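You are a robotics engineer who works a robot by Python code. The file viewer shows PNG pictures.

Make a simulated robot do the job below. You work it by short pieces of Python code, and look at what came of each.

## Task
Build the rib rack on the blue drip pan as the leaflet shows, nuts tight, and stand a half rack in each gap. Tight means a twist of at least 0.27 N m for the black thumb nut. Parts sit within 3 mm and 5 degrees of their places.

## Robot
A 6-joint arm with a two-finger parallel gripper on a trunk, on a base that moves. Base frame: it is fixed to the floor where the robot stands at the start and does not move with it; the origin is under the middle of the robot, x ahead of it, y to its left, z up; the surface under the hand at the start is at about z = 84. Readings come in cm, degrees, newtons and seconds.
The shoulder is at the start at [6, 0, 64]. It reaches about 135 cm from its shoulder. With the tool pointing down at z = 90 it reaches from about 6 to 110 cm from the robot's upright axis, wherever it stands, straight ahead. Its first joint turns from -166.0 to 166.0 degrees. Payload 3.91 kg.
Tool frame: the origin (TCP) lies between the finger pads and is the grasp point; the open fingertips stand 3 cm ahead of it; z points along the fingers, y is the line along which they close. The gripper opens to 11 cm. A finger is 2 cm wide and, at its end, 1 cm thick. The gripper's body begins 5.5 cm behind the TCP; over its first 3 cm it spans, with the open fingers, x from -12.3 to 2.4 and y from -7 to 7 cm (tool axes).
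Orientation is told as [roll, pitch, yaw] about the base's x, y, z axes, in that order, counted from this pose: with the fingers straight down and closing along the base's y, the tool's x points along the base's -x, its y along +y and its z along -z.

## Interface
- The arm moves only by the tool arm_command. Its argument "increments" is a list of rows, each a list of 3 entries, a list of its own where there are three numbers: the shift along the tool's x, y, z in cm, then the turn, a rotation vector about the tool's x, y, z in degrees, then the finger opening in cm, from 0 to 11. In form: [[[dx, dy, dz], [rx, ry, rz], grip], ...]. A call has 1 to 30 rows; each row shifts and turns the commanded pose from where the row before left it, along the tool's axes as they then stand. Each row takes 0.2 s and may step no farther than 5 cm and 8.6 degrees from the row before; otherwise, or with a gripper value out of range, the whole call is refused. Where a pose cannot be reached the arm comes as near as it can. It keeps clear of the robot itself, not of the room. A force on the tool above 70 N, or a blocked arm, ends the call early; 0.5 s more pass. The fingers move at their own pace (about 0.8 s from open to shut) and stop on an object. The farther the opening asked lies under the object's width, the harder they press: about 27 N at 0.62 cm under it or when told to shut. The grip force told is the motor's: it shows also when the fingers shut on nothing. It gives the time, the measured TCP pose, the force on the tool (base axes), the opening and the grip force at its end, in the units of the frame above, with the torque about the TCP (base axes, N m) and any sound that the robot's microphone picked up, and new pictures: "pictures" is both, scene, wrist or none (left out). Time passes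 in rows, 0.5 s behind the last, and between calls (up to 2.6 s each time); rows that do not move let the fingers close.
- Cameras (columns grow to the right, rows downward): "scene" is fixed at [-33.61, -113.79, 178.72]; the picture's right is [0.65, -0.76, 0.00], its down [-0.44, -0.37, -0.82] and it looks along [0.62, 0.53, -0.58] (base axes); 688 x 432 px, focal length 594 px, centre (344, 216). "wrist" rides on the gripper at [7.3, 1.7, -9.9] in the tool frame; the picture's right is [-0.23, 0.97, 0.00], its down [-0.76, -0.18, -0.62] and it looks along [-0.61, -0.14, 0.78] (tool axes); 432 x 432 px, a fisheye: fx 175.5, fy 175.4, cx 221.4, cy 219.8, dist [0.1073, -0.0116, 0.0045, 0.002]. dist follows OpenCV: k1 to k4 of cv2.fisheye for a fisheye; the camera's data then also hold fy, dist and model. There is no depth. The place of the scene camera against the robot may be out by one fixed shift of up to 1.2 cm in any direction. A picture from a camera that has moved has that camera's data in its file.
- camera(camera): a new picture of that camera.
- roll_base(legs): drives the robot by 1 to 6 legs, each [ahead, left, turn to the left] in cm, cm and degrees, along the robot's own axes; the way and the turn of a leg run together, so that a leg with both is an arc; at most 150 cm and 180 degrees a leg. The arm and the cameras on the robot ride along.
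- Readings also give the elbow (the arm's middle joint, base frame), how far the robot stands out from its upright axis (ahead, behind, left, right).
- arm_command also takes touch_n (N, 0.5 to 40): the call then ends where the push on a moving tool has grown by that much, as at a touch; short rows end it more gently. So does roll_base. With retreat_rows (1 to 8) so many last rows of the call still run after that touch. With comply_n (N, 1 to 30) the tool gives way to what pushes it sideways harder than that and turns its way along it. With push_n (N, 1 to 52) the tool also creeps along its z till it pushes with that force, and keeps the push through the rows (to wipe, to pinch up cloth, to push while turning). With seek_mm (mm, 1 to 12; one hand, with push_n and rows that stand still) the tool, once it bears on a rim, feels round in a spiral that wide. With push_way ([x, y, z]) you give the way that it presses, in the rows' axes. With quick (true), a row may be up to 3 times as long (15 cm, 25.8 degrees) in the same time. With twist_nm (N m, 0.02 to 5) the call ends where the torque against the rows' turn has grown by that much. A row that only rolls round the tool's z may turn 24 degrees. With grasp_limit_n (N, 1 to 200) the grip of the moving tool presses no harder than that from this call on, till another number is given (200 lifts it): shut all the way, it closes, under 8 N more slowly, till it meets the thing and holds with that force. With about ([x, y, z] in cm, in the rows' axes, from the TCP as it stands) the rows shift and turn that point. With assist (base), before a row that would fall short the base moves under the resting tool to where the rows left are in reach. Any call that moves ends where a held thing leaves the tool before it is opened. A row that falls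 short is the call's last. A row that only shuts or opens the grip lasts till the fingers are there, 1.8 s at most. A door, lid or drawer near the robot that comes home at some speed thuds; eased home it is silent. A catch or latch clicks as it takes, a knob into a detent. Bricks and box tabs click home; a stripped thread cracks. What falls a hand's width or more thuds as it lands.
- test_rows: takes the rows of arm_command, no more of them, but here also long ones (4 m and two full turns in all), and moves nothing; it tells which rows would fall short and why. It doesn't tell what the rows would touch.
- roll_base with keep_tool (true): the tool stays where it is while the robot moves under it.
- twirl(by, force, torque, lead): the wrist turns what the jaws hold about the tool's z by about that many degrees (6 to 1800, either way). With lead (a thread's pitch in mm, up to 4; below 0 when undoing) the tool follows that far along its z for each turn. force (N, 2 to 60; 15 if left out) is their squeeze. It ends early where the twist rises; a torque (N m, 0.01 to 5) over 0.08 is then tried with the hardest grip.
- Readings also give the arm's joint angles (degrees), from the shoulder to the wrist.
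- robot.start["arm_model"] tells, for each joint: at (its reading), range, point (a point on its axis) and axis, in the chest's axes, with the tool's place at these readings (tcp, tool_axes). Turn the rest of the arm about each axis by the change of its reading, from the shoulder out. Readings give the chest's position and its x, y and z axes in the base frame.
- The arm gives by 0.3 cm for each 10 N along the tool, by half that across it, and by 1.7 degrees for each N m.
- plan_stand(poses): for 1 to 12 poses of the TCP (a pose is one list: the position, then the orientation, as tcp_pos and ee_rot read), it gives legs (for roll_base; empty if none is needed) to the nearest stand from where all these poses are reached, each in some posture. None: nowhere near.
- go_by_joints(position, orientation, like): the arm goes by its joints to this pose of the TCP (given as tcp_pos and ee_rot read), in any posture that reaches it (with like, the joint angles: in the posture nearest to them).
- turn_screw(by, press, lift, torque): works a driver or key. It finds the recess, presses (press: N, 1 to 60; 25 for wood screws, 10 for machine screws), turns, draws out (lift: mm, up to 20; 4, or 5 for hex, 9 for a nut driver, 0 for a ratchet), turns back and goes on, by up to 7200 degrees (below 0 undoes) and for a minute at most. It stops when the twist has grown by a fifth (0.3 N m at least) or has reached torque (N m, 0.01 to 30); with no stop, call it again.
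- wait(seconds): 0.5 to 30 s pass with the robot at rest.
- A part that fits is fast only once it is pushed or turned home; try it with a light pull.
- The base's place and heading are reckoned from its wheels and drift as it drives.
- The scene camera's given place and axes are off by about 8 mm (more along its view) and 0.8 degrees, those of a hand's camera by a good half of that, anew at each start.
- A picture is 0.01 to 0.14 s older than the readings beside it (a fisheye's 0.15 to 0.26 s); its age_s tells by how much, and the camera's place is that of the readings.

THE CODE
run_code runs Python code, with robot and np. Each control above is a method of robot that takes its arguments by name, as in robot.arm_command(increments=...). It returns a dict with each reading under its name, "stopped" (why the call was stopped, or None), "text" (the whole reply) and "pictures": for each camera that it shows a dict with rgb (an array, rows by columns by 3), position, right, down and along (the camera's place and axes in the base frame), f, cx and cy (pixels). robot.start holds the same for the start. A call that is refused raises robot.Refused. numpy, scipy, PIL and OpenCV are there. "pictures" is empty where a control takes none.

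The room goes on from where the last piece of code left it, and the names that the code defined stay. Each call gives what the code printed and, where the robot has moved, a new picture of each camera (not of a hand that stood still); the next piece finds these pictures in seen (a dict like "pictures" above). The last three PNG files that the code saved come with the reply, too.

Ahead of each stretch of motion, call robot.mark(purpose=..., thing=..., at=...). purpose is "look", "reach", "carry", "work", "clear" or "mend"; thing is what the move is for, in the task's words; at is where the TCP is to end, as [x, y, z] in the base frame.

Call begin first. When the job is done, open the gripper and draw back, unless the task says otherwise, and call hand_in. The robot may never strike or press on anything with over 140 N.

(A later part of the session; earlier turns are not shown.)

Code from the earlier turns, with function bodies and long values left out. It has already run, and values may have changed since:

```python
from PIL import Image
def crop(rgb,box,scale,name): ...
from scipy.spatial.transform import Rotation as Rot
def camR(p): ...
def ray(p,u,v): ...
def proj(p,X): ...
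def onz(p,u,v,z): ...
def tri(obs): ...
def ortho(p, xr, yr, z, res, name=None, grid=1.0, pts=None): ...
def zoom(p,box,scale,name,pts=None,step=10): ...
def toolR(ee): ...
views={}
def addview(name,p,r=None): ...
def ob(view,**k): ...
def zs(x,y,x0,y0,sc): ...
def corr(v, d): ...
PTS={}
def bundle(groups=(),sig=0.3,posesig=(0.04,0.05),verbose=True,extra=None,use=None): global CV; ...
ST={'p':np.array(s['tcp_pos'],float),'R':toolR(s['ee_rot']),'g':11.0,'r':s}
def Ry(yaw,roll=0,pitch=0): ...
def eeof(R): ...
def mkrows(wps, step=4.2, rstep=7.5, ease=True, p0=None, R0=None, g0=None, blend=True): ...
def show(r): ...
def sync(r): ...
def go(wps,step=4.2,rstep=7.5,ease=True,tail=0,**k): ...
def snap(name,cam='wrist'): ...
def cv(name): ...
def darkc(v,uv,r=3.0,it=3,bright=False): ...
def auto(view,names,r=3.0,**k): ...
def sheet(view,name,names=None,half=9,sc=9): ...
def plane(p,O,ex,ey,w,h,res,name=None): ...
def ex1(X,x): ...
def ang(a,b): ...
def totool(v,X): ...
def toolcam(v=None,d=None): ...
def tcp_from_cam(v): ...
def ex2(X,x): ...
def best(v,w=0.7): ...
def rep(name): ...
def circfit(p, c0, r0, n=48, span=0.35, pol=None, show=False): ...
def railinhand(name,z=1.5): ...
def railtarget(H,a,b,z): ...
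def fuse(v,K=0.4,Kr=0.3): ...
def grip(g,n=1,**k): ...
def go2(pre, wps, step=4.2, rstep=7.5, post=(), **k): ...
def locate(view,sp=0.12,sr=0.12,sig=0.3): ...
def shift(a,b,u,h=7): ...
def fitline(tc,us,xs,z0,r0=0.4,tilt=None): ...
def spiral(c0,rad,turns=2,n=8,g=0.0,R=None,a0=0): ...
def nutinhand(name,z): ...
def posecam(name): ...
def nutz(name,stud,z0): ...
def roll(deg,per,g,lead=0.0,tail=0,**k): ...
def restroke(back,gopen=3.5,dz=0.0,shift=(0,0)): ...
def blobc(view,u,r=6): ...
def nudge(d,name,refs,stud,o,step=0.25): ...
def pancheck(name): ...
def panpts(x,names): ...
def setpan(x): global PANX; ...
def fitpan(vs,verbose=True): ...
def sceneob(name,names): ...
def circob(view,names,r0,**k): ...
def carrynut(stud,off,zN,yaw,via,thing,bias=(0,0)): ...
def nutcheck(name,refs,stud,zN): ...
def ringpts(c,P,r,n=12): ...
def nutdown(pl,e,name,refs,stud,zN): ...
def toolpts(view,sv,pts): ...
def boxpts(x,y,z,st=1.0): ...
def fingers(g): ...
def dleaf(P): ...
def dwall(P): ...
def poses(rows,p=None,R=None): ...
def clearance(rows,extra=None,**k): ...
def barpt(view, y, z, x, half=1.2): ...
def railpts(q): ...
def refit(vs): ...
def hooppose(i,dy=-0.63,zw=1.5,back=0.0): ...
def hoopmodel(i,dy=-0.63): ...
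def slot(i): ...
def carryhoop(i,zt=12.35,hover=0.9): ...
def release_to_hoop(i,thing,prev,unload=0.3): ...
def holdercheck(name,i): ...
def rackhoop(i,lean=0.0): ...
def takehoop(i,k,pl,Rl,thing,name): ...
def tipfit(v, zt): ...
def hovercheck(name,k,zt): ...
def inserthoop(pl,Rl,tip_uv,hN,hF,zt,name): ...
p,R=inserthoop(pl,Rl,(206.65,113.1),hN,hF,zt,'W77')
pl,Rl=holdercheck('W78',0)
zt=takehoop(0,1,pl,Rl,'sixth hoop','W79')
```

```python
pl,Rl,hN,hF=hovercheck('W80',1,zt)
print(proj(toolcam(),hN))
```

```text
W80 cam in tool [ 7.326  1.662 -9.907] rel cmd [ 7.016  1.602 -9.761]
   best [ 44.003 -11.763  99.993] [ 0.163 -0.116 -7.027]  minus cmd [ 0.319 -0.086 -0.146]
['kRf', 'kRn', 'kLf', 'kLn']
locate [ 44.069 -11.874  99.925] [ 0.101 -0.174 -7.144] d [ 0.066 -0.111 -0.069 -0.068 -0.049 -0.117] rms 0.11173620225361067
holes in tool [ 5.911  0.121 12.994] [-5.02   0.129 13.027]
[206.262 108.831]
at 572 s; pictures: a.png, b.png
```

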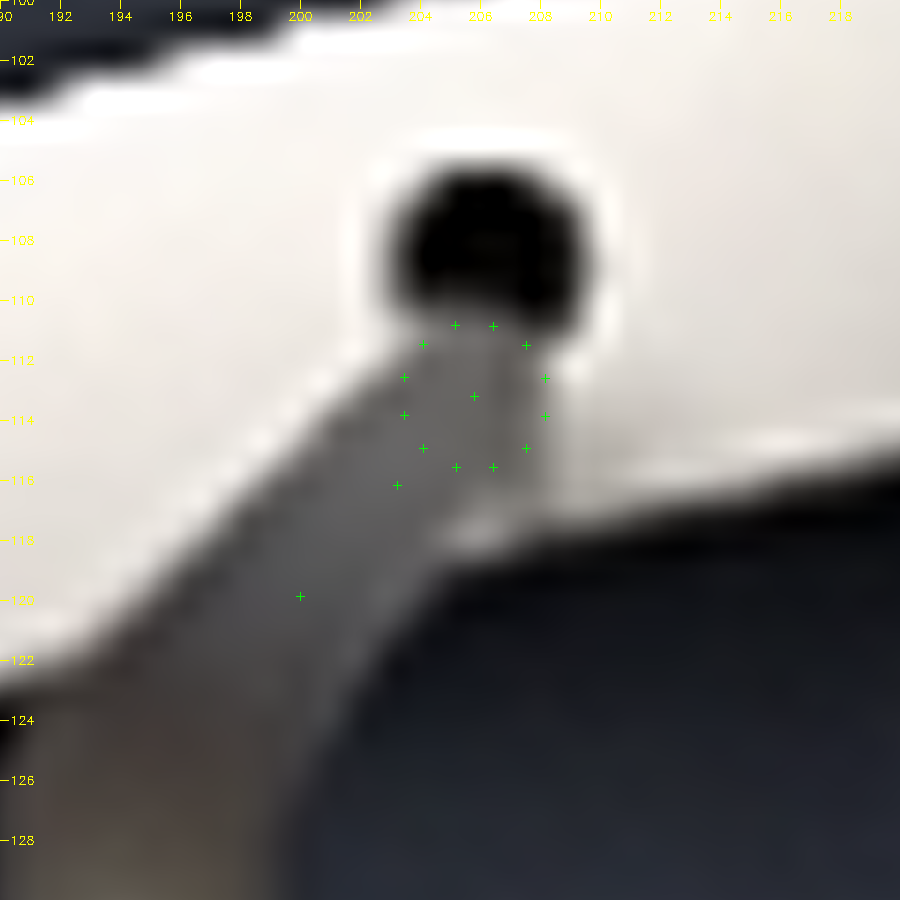

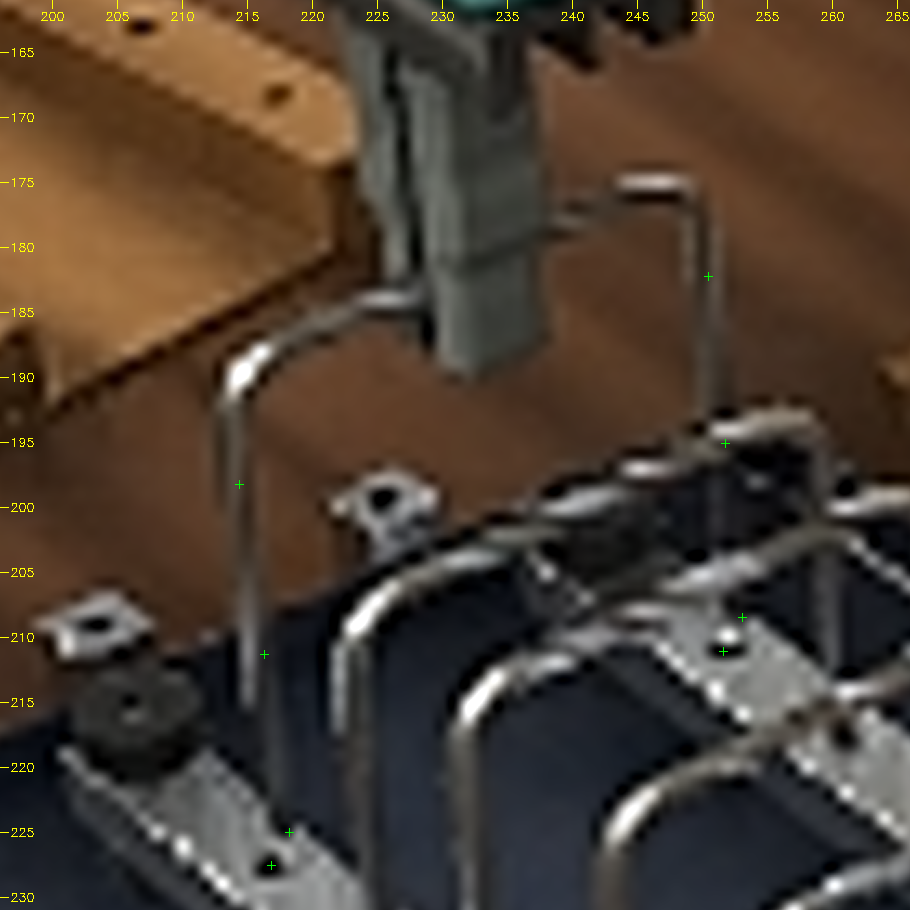

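```python
p,R=inserthoop(pl,Rl,(205.7,112.6),hN,hF,zt,'W81')
```

```text
tip [ 5.541  0.006 12.326] shift [0.375 0.119] turn -0.042311641513272366
t 576.1 tcp [43.57, -11.51, 96.82] rot [0.1, -0.3, -7.0] F [2.9, -0.3, 0.6] T [0.01, -0.01, 0.02] gap 0.49 gf 26.8 stop stopped in row 17: the force on the tool changed by as much as was asked; the commanded pose now lies on the row's line, as far along as the tool got
   > joints allow a turn about the tool's z of: [180.0, -160.0]
   > stopped in row 17: the force on the tool changed by as much as was asked; the commanded pose now lies on the row's line, as far along as the tool got
W81 cam in tool [ 7.378  1.694 -9.866] rel cmd [ 7.378  1.694 -9.866]
   best [ 43.519 -11.517  96.777] [ 0.07  -0.236 -7.06 ]  minus cmd [-0.051 -0.007 -0.043]
tips z 84.45086979380682 F [2.9, -0.3, 0.6]
at 576 s; pictures: scene, wrist
```

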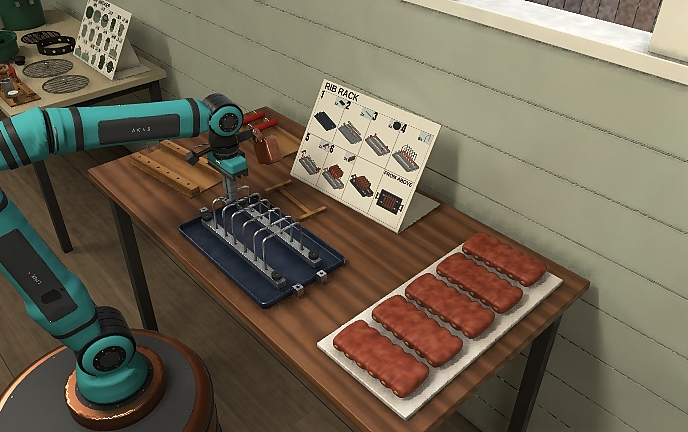

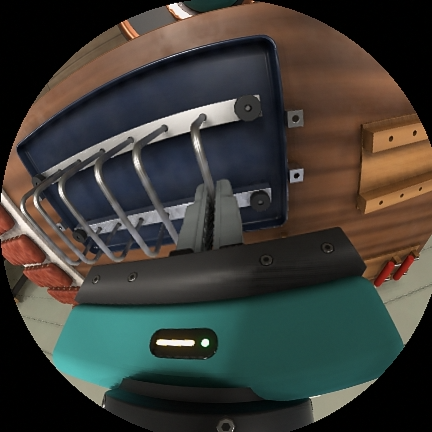

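```python
ST['p'],ST['R']=p.copy(),R.copy()
robot.mark(purpose='clear',thing='sixth hoop',at=(ST['p']+[0,0,3.5]).tolist())
grip(2.3)
hb1=np.array([85.5,21.0,87.1])
robot.mark(purpose='reach',thing='first red handle',at=[85.5,21.0,88.6])
p0=ST['p']
wps=[(p0+[0,0,3.0],None,2.3),(p0+[2,3,4.5],Ry(-10),2.3),((62,13,100),Ry(-50),11),((78,21,96),Ry(-90),11),((hb1[0],hb1[1],93.0),Ry(-99),11)]
clearance(mkrows(wps,4.4,8.3)[0])
r=go(wps,4.4,8.3,tail=2)
```

```text
t 576.7 tcp [43.42, -11.51, 96.77] rot [0.1, -0.2, -7.0] F [0.4, -0.3, 0.0] T [-0.03, 0.02, 0.01] gap 2.26 gf 0.0 stop None
   > mean force: [1.06, -0.28, 0.22]
   > joints allow a turn about the tool's z of: [180.0, -160.0]
rows 16 min leaflet 8.3 (row 11) wall 6.2 lowest 90.0
t 581.6 tcp [85.82, 21.29, 93.03] rot [0.1, 0.1, -99.0] F [0.2, -1.0, -0.5] T [0.02, 0.02, -0.01] gap 10.97 gf 0.0 stop None
   > mean force: [0.09, 0.08, 0.11]
   > joints allow a turn about the tool's z of: [50.0, -280.0]
   err [0.32 0.29 0.03] [ 0.083 -0.114 -0.   ] joints [-14.9, 22.8, 0.0, 75.1, -0.1, 81.8, 113.9]
at 582 s; pictures: scene, wrist
```

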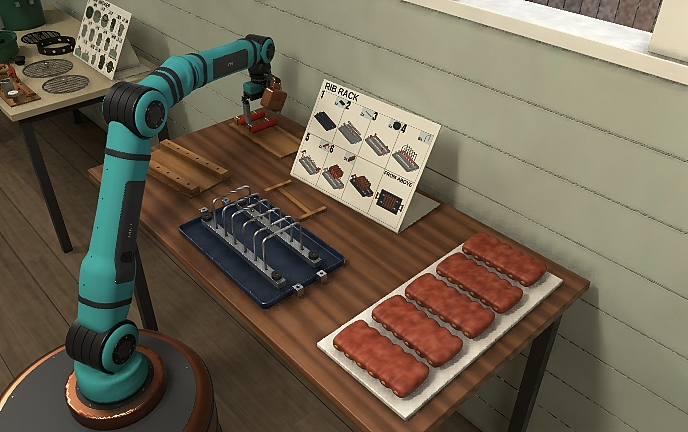

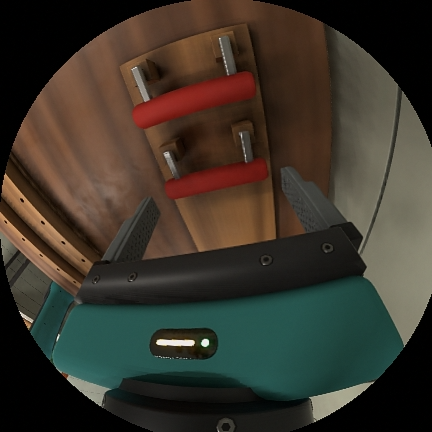

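```python
v=rep('W82'); views['W82']['pose']=best(v); c=posecam('W82')
zoom(v,(100,20,330,240),5,'a.png',step=10)
ortho(c,(77,96),(17,36),87.1,50,'b.png',grid=1)
```

```text
W82 cam in tool [ 7.384  1.847 -9.914] rel cmd [ 7.703  2.101 -9.96 ]
   best [85.928 21.313 93.03 ] [  0.114   0.05  -99.02 ]  minus cmd [0.428 0.313 0.03 ]
at 582 s; pictures: a.png, b.png
```

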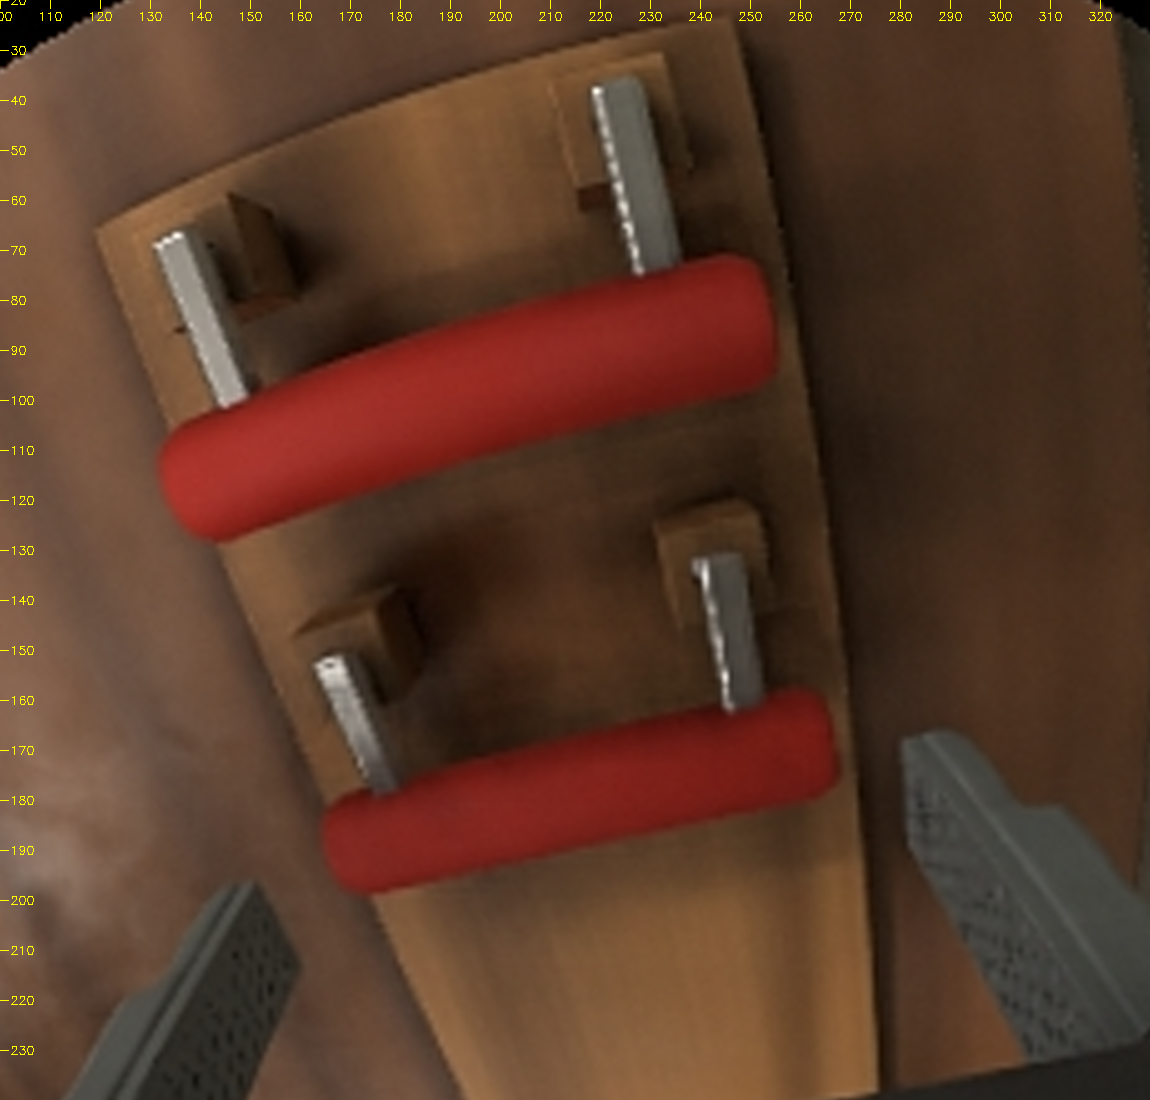

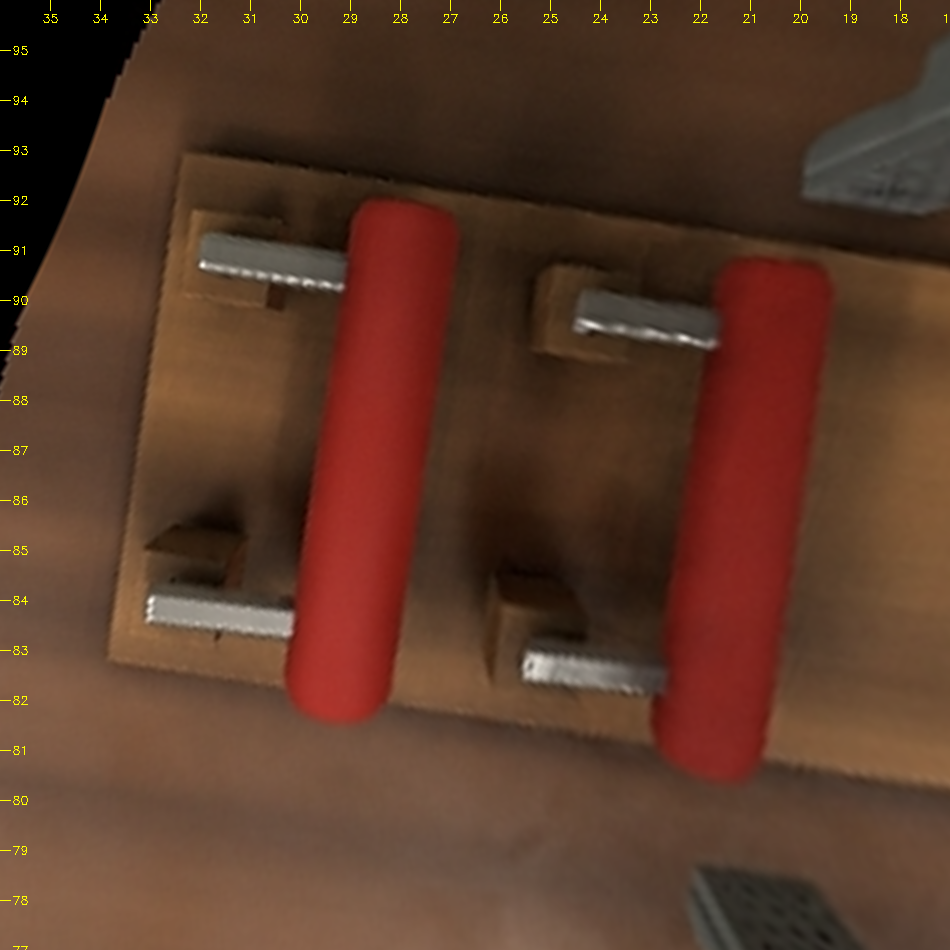

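```python
ST['p'],ST['R']=best(v)
hb1=np.array([85.81,21.12,87.1])
r=go([((hb1[0],hb1[1],91.6),Ry(-98.4),11),((hb1[0],hb1[1],88.65),Ry(-98.4),11)],step=0.5,ease=False,touch_n=5,tail=1)
v=rep('W83')
if not r['stopped']:
    r=grip(0.0); v2=rep('W84')
    tc=toolcam(v2); ortho(tc,(-3,13),(-7,7),1.1,60,'b.png',grid=1)
```

```text
t 584.0 tcp [85.56, 20.82, 88.61] rot [0.1, 0.0, -98.3] F [0.1, 0.0, -1.1] T [-0.03, -0.02, -0.02] gap 10.97 gf 0.0 stop None
   > joints allow a turn about the tool's z of: [60.0, -280.0]
   err [-0.25 -0.3  -0.04] [-0.015 -0.099  0.1  ] joints [-14.7, 22.8, 0.0, 79.7, -0.1, 77.2, 113.2]
W83 cam in tool [  7.337   1.615 -10.007] rel cmd [ 7.007  1.381 -9.97 ]
   best [85.497 20.845 88.669] [  0.106   0.015 -98.38 ]  minus cmd [-0.313 -0.275  0.019]
t 584.9 tcp [85.56, 20.82, 88.62] rot [0.0, -0.1, -98.3] F [0.1, -1.0, 1.3] T [0.01, -0.02, 0.01] gap 9.93 gf 27.1 stop None
   > mean force: [-0.37, -0.6, 0.1]
   > joints allow a turn about the tool's z of: [60.0, -280.0]
W84 cam in tool [ 7.391  1.668 -9.813] rel cmd [ 7.078  1.452 -9.77 ]
   best [85.534 20.866 88.553] [ -0.012  -0.185 -98.397]  minus cmd [-0.276 -0.254 -0.097]
at 585 s; pictures: scene, wrist, b.png
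```

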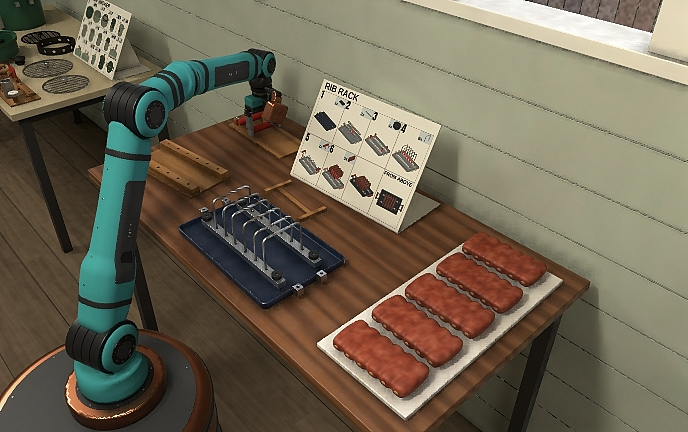

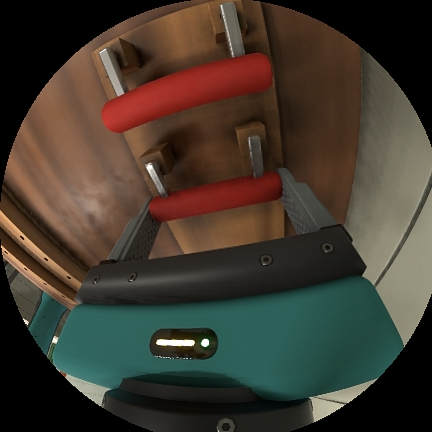

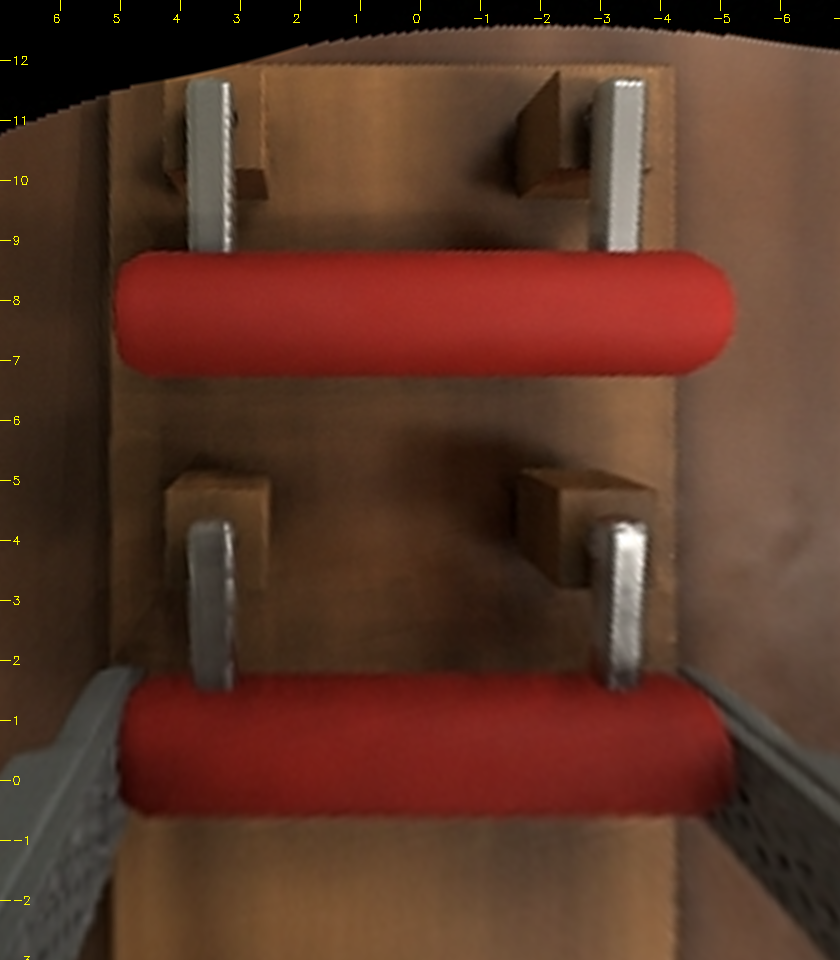

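```python
robot.mark(purpose='carry',thing='first red handle',at=[38.7,-46.3,88.9])
ST['p'],ST['R']=np.array([85.53,20.85,88.6]),Ry(-98.38)
r=go([(ST['p']+[0,0,3.6],None,0.0)],step=0.5,ease=False,touch_n=8,tail=1)
v=rep('W85'); S=snap('S85','scene')
zoom(v,(130,110,300,235),7,'a.png')
zoom(S,(225,85,295,140),16,'b.png',step=5)
```

```text
t 587.0 tcp [85.41, 20.84, 92.36] rot [0.0, -0.1, -98.3] F [0.5, -0.3, -1.2] T [-0.02, 0.02, -0.01] gap 9.93 gf 26.8 stop None
   > joints allow a turn about the tool's z of: [60.0, -280.0]
   err [-0.12 -0.01  0.16] [-0.099  0.015  0.08 ] joints [-14.7, 22.3, 0.0, 76.4, -0.2, 81.1, 113.2]
W85 cam in tool [ 7.227  1.722 -9.973] rel cmd [  7.22    1.595 -10.12 ]
   best [85.405 20.768 92.404] [ -0.019  -0.171 -98.39 ]  minus cmd [-0.125 -0.082  0.204]
at 587 s; pictures: scene, wrist, a.png, b.png
```

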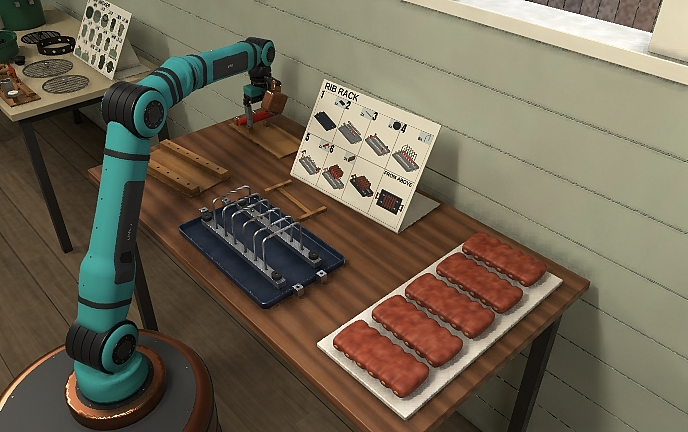

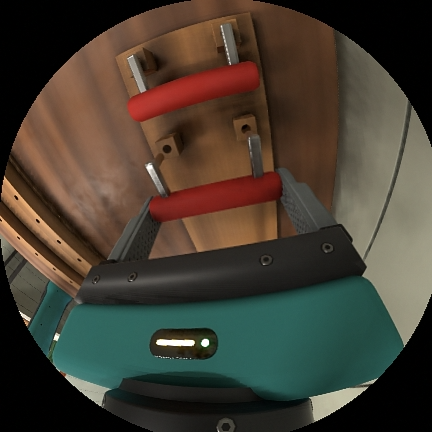

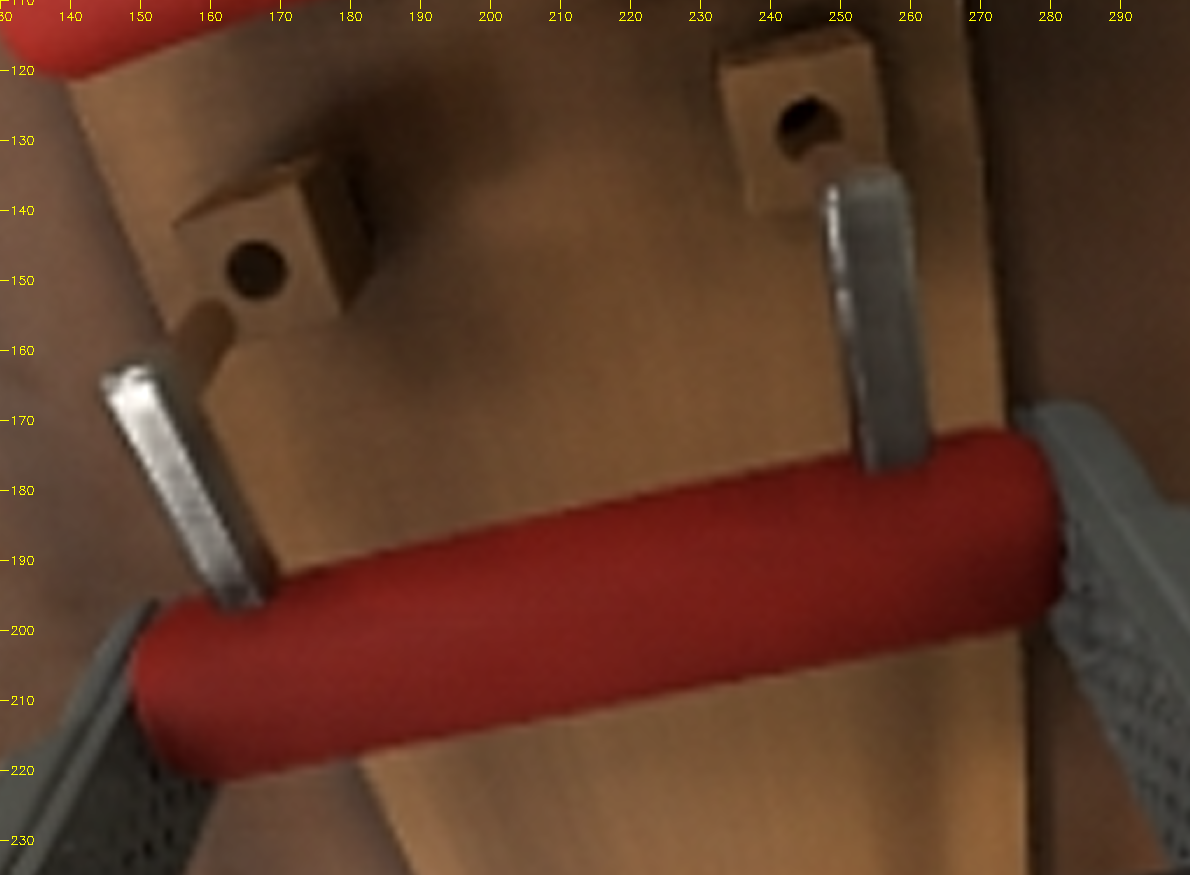

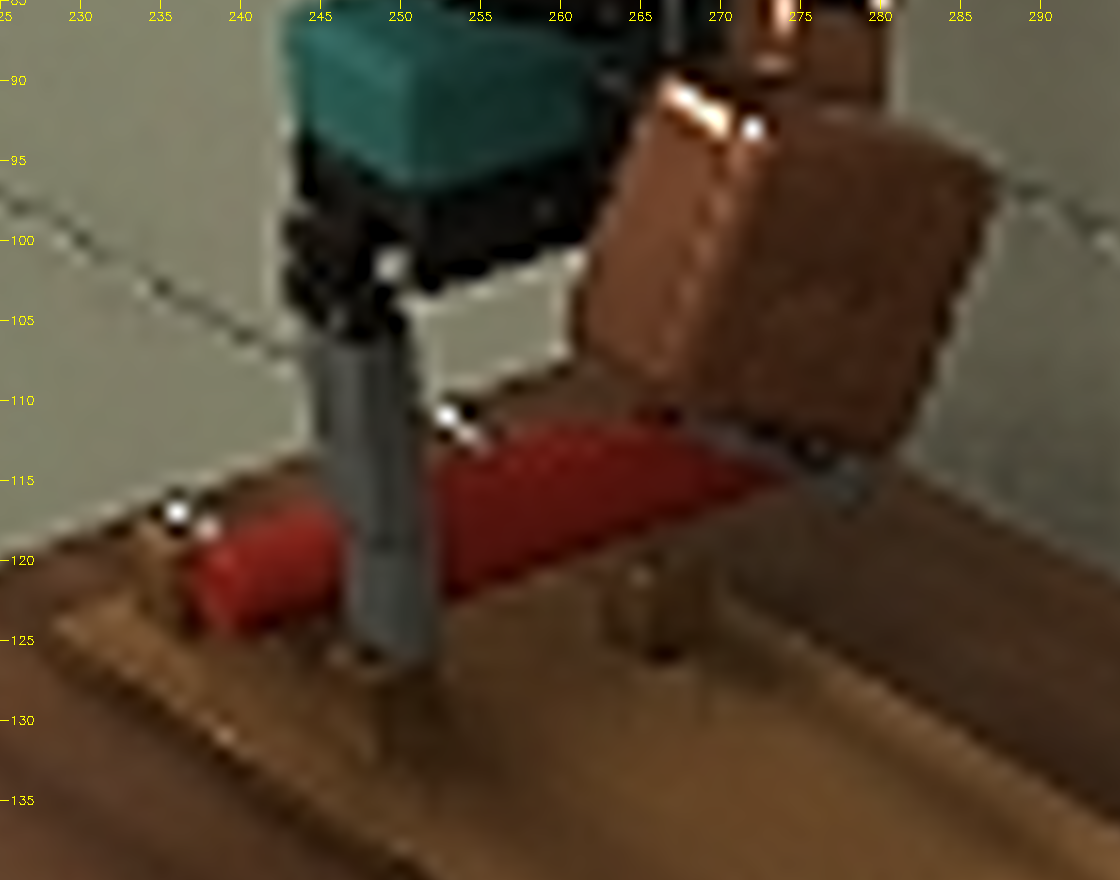

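```python
tc=toolcam(v)
def pair(uL,uR,span=6.95):
    zs_=np.arange(-1,12,0.01); d=[np.linalg.norm(onz(tc,*uL,z)-onz(tc,*uR,z)) for z in zs_]; z=zs_[np.argmin(np.abs(np.array(d)-span))]
    return onz(tc,*uL,z),onz(tc,*uR,z)
print('tips',pair((160.2,156.0),(248.0,133.8)))
print('block holes',pair((166.5,148.4),(245.5,128.5)))
print('arm ends',pair((148.5,163.0),(253.6,135.0)))
print('arm roots',pair((163.7,195.5),(257.8,176.5)))
im=np.clip(v['rgb'].astype(float)*1.8,0,255).astype(np.uint8)
zoom(im,(140,138,176,174),28,'a.png',step=2); zoom(im,(232,118,268,154),28,'b.png',step=2)
```

```text
tips (array([ 3.933, -3.487,  3.56 ]), array([3.926, 3.462, 3.56 ]))
block holes (array([ 4.012, -3.437,  5.39 ]), array([3.996, 3.515, 5.39 ]))
arm ends (array([ 4.27 , -3.414,  1.09 ]), array([4.338, 3.538, 1.09 ]))
arm roots (array([ 1.569, -3.503,  1.28 ]), array([1.447, 3.443, 1.28 ]))
at 587 s; pictures: a.png, b.png
```

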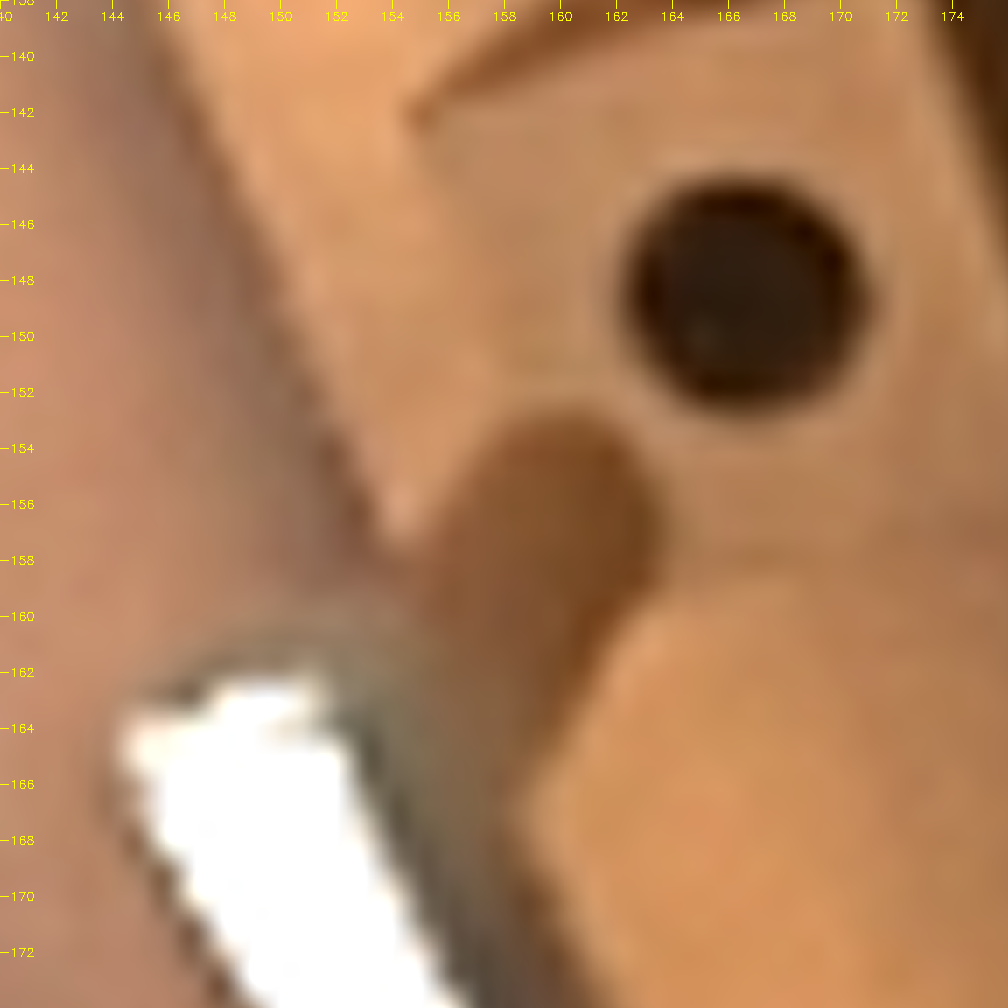

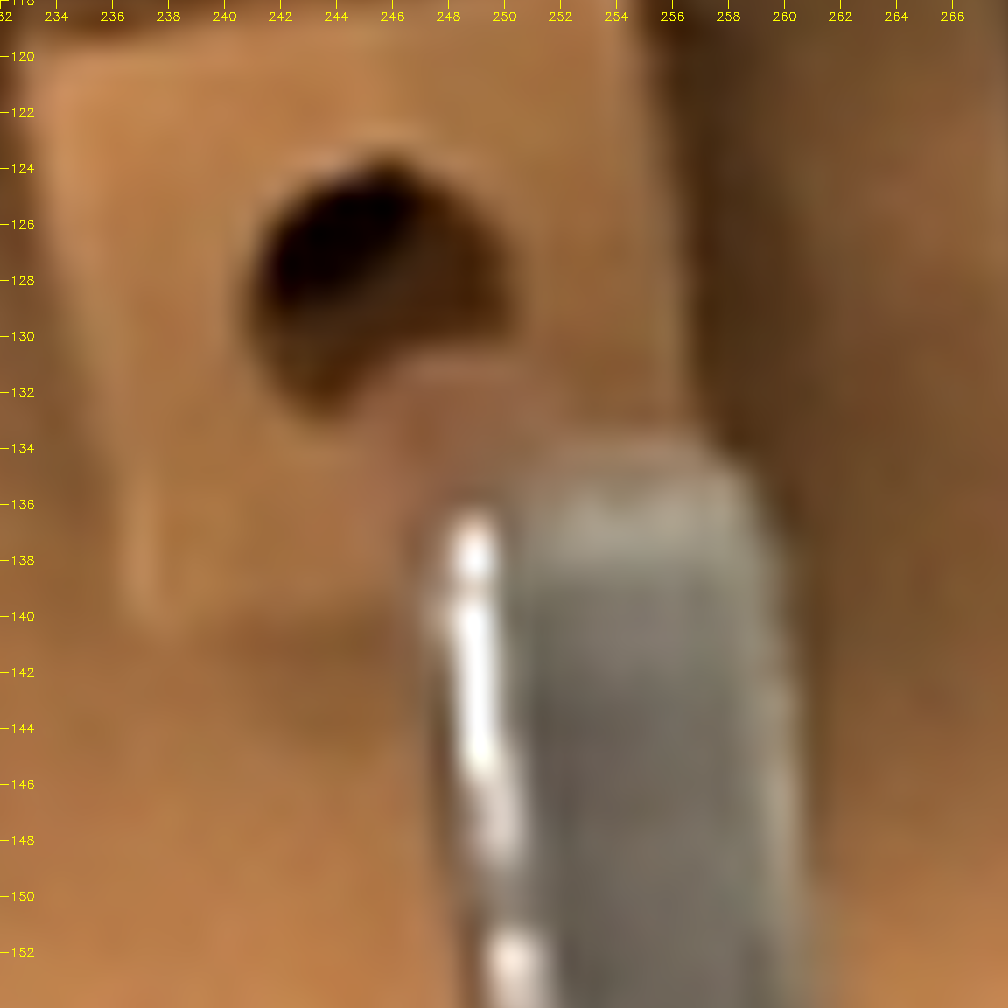

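```python
tipL,tipR=pair((159.9,156.5),(248.3,134.5)); print(tipL,tipR)
def handlepose(a,b,tL,tR,hover):
    # a: socket for the pin at tool -y, b: for the pin at tool +y
    d=PTS[b]-PTS[a]; yaw=np.degrees(np.arctan2(d[1],d[0]))-90
    R=Ry(yaw); m=(tL+tR)/2; return (PTS[a]+PTS[b])/2-R@m+[0,0,hover],R
pT,RT=handlepose('kRn','kRf',tipL,tipR,0.8); print(pT,eeof(RT))
ST['p']=ST['p']+0.5*(best(v)[0]-ST['p'])
via=[((81,20,94.5),None,0.0),((70,16,95.5),None,0.0),((61,-5,95.5),RT,0.0),((56,-41,94.5),RT,0.0),((43,-47,93.5),RT,0.0),(pT+[0,0,1.2],RT,0.0)]
rows,p1,R1,g=mkrows(via,4.6,8); r2,p2,R2,g=mkrows([(pT,RT,0.0)],0.6,8,False,p0=p1,R0=R1,g0=0.0)
rows=rows+r2+[[[0,0,0],[0,0,0],0.0]]*2
clearance([[a,b,10.0] for a,b,_ in rows])
r=robot.arm_command(increments=rows); show(r); ST.update(p=p2,R=R2,r=r)
```

```text
[ 3.924 -3.484  3.46 ] [3.893 3.465 3.46 ]
[ 38.772 -46.25   90.975] [  0.      0.    -97.908]
rows 26 min leaflet 6.6 (row 7) wall 8.2 lowest 88.0
t 593.0 tcp [38.82, -46.21, 91.28] rot [-0.1, 0.0, -97.9] F [0.5, 0.0, 0.0] T [-0.01, -0.03, 0.02] gap 9.93 gf 26.4 stop None
   > mean force: [-0.12, -0.18, -0.66]
   > joints allow a turn about the tool's z of: [130.0, -210.0]
at 593 s; pictures: scene, wrist
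```

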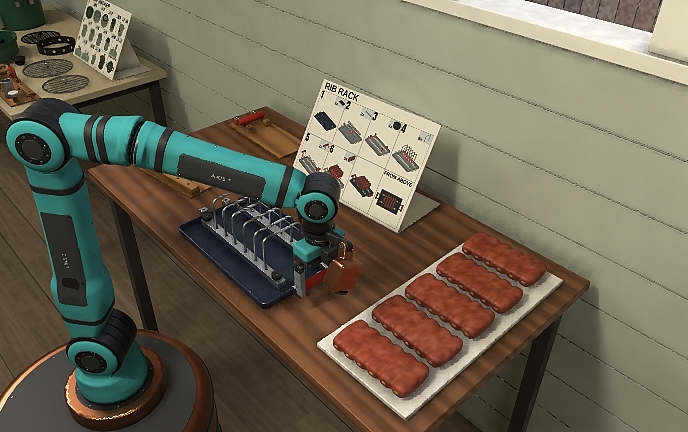

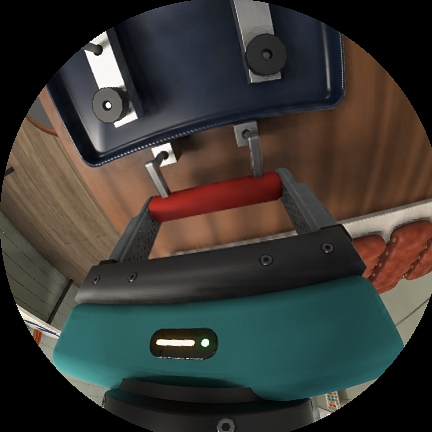

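```python
v=rep('W86'); tc=toolcam(v); pb,Rb=best(v)
circob('W86',['kRf','kRn'],0.4)
im=np.clip(v['rgb'].astype(float)*1.3,0,255).astype(np.uint8)
pts=ringpts(tc,tipL,0.3,10)+ringpts(tc,tipR,0.3,10)
zoom(im,(142,138,178,174),28,'a.png',step=2,pts=pts); zoom(im,(230,116,266,152),28,'b.png',step=2,pts=pts)
```

```text
W86 cam in tool [ 7.429  1.718 -9.783] rel cmd [  7.476   1.776 -10.085]
   best [ 38.84  -46.138  91.186] [ -0.109  -0.019 -97.922]  minus cmd [0.067 0.113 0.211]
kRf [-0.039 -0.     0.   ] 0.382 0.022 
kRn [ 0.004 -0.006  0.   ] 0.398 0.028
at 593 s; pictures: a.png, b.png
```

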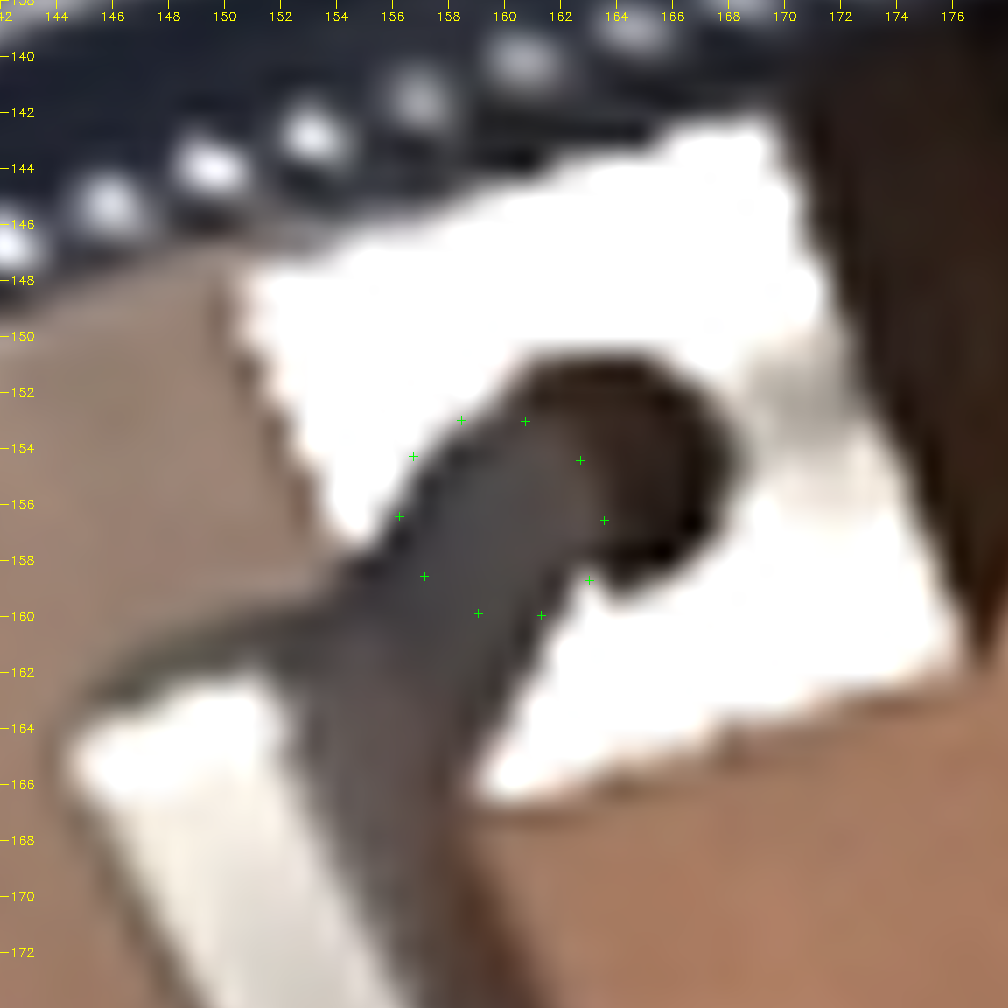

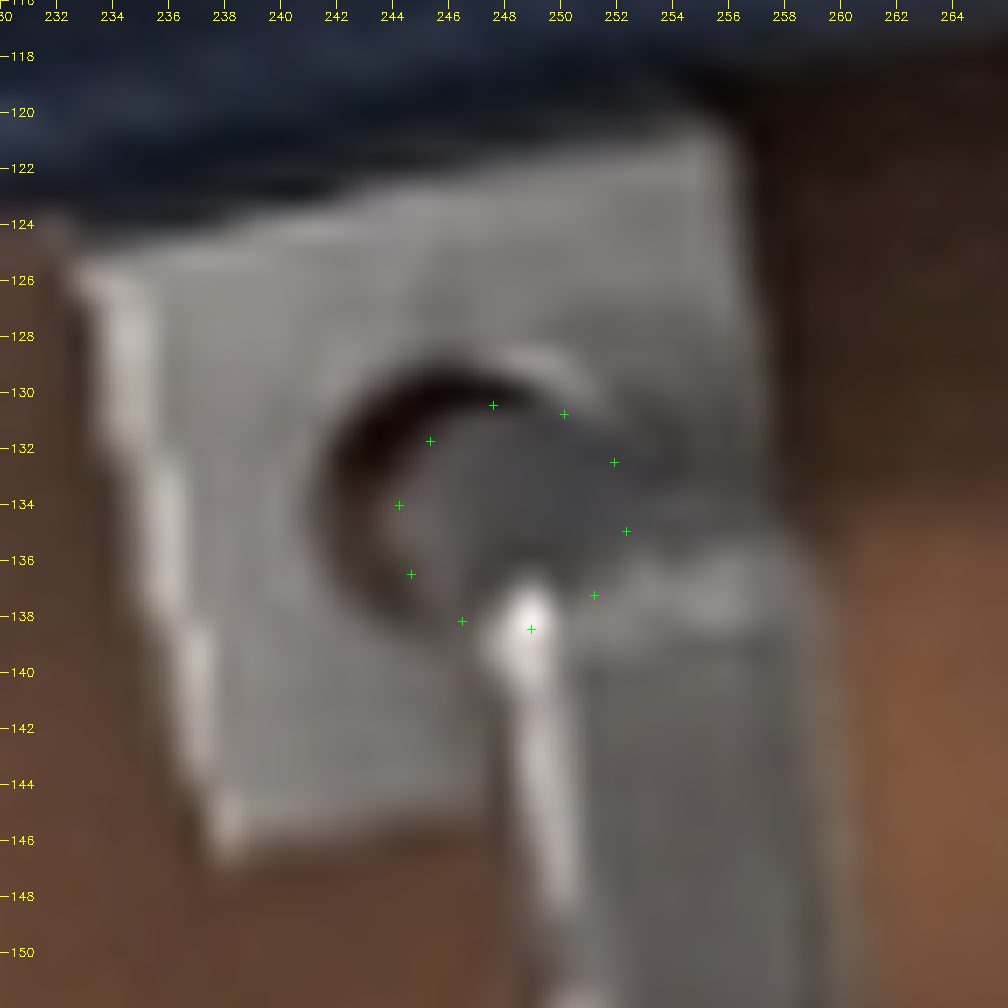

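```python
def inserthandle(v,uL,uR,tL,tR,name):
    pb,Rb=best(v); zs_=pb[2]-86.715; hL,hR=pair(uL,uR); print('holes by span',hL,hR,'by height',zs_)
    z=0.5*(zs_+hL[2]); hL,hR=onz(tc,*uL,z),onz(tc,*uR,z)
    d=(hL+hR-tL-tR)/2; dyaw=-np.degrees(((hR-hL)[0]-(tR-tL)[0])/6.95); print('shift',d,'turn',dyaw)
    ST['p'],ST['R']=pb.copy(),Rb.copy(); R2=Rb@Rot.from_euler('z',dyaw,degrees=True).as_matrix(); m=(tL+tR)/2*[1,1,0]
    q=pb+Rb@(m+[d[0],d[1],0])-R2@m
    r=go([(q+[0,0,-0.35],R2,0.0),(q+[0,0,-(d[2]+2.3)],R2,0.0)],step=0.2,ease=False,touch_n=5,tail=1)
    v=rep(name); p,R=best(v); print('sank past the socket top',pb[2]-p[2]-d[2]); return p,R
p,R=inserthandle(v,(163.8,154.9),(246.3,133.9),tipL,tipR,'W87')
```

```text
holes by span [ 3.731 -3.531  4.47 ] [3.743 3.42  4.47 ] by height 4.471000317988086
shift [-0.172 -0.046  1.011] turn -0.3532661858835147
t 596.5 tcp [38.61, -46.28, 88.63] rot [-0.1, 0.3, -97.7] F [-0.2, 1.2, -0.6] T [-0.01, -0.01, -0.15] gap 9.93 gf 27.3 stop stopped in row 15: the force on the tool changed by as much as was asked; the commanded pose now lies on the row's line, as far along as the tool got
   > joints allow a turn about the tool's z of: [130.0, -210.0]
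   > stopped in row 15: the force on the tool changed by as much as was asked; the commanded pose now lies on the row's line, as far along as the tool got
W87 cam in tool [ 7.316  1.836 -9.985] rel cmd [ 7.316  1.836 -9.985]
   best [ 38.702 -46.308  88.684] [ -0.097   0.197 -97.705]  minus cmd [ 0.092 -0.028  0.054]
sank past the socket top 1.491075541536354
at 597 s; pictures: scene, wrist
```

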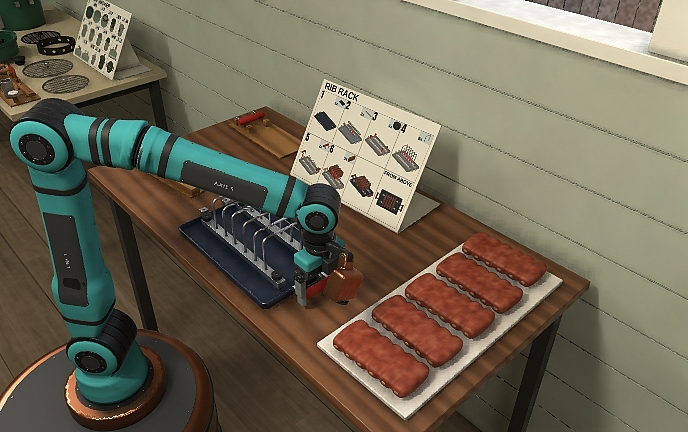

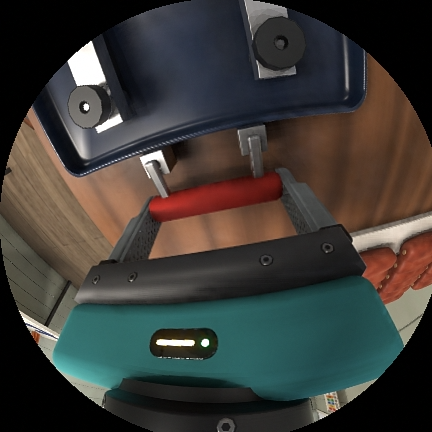

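```python
import inspect
print(ST['p'],eeof(ST['R']),ST['g'])
print(list(views.keys())[-5:])
```

```text
[ 38.61 -46.28  88.63] [ -0.1   0.3 -97.7] 0.0
['W84', 'W85', 'S85', 'W86', 'W87']
at 597 s; pictures: none, as the robot has not moved
```

```python
v=rep('W88'); s=snap('S88','scene')
Image.fromarray(v['rgb']).resize((864,864),Image.BICUBIC).save('/tmp/a.png')
Image.fromarray(s['rgb']).resize((1376,864),Image.BICUBIC).save('/tmp/b.png')
zoom(v,(120,90,300,230),5,'/tmp/c.png')
```

```text
W88 cam in tool [ 7.316  1.836 -9.985] rel cmd [ 7.316  1.836 -9.985]
   best [ 38.702 -46.308  88.684] [ -0.097   0.197 -97.705]  minus cmd [ 0.092 -0.028  0.054]
at 597 s; pictures: a.png, b.png, c.png
```

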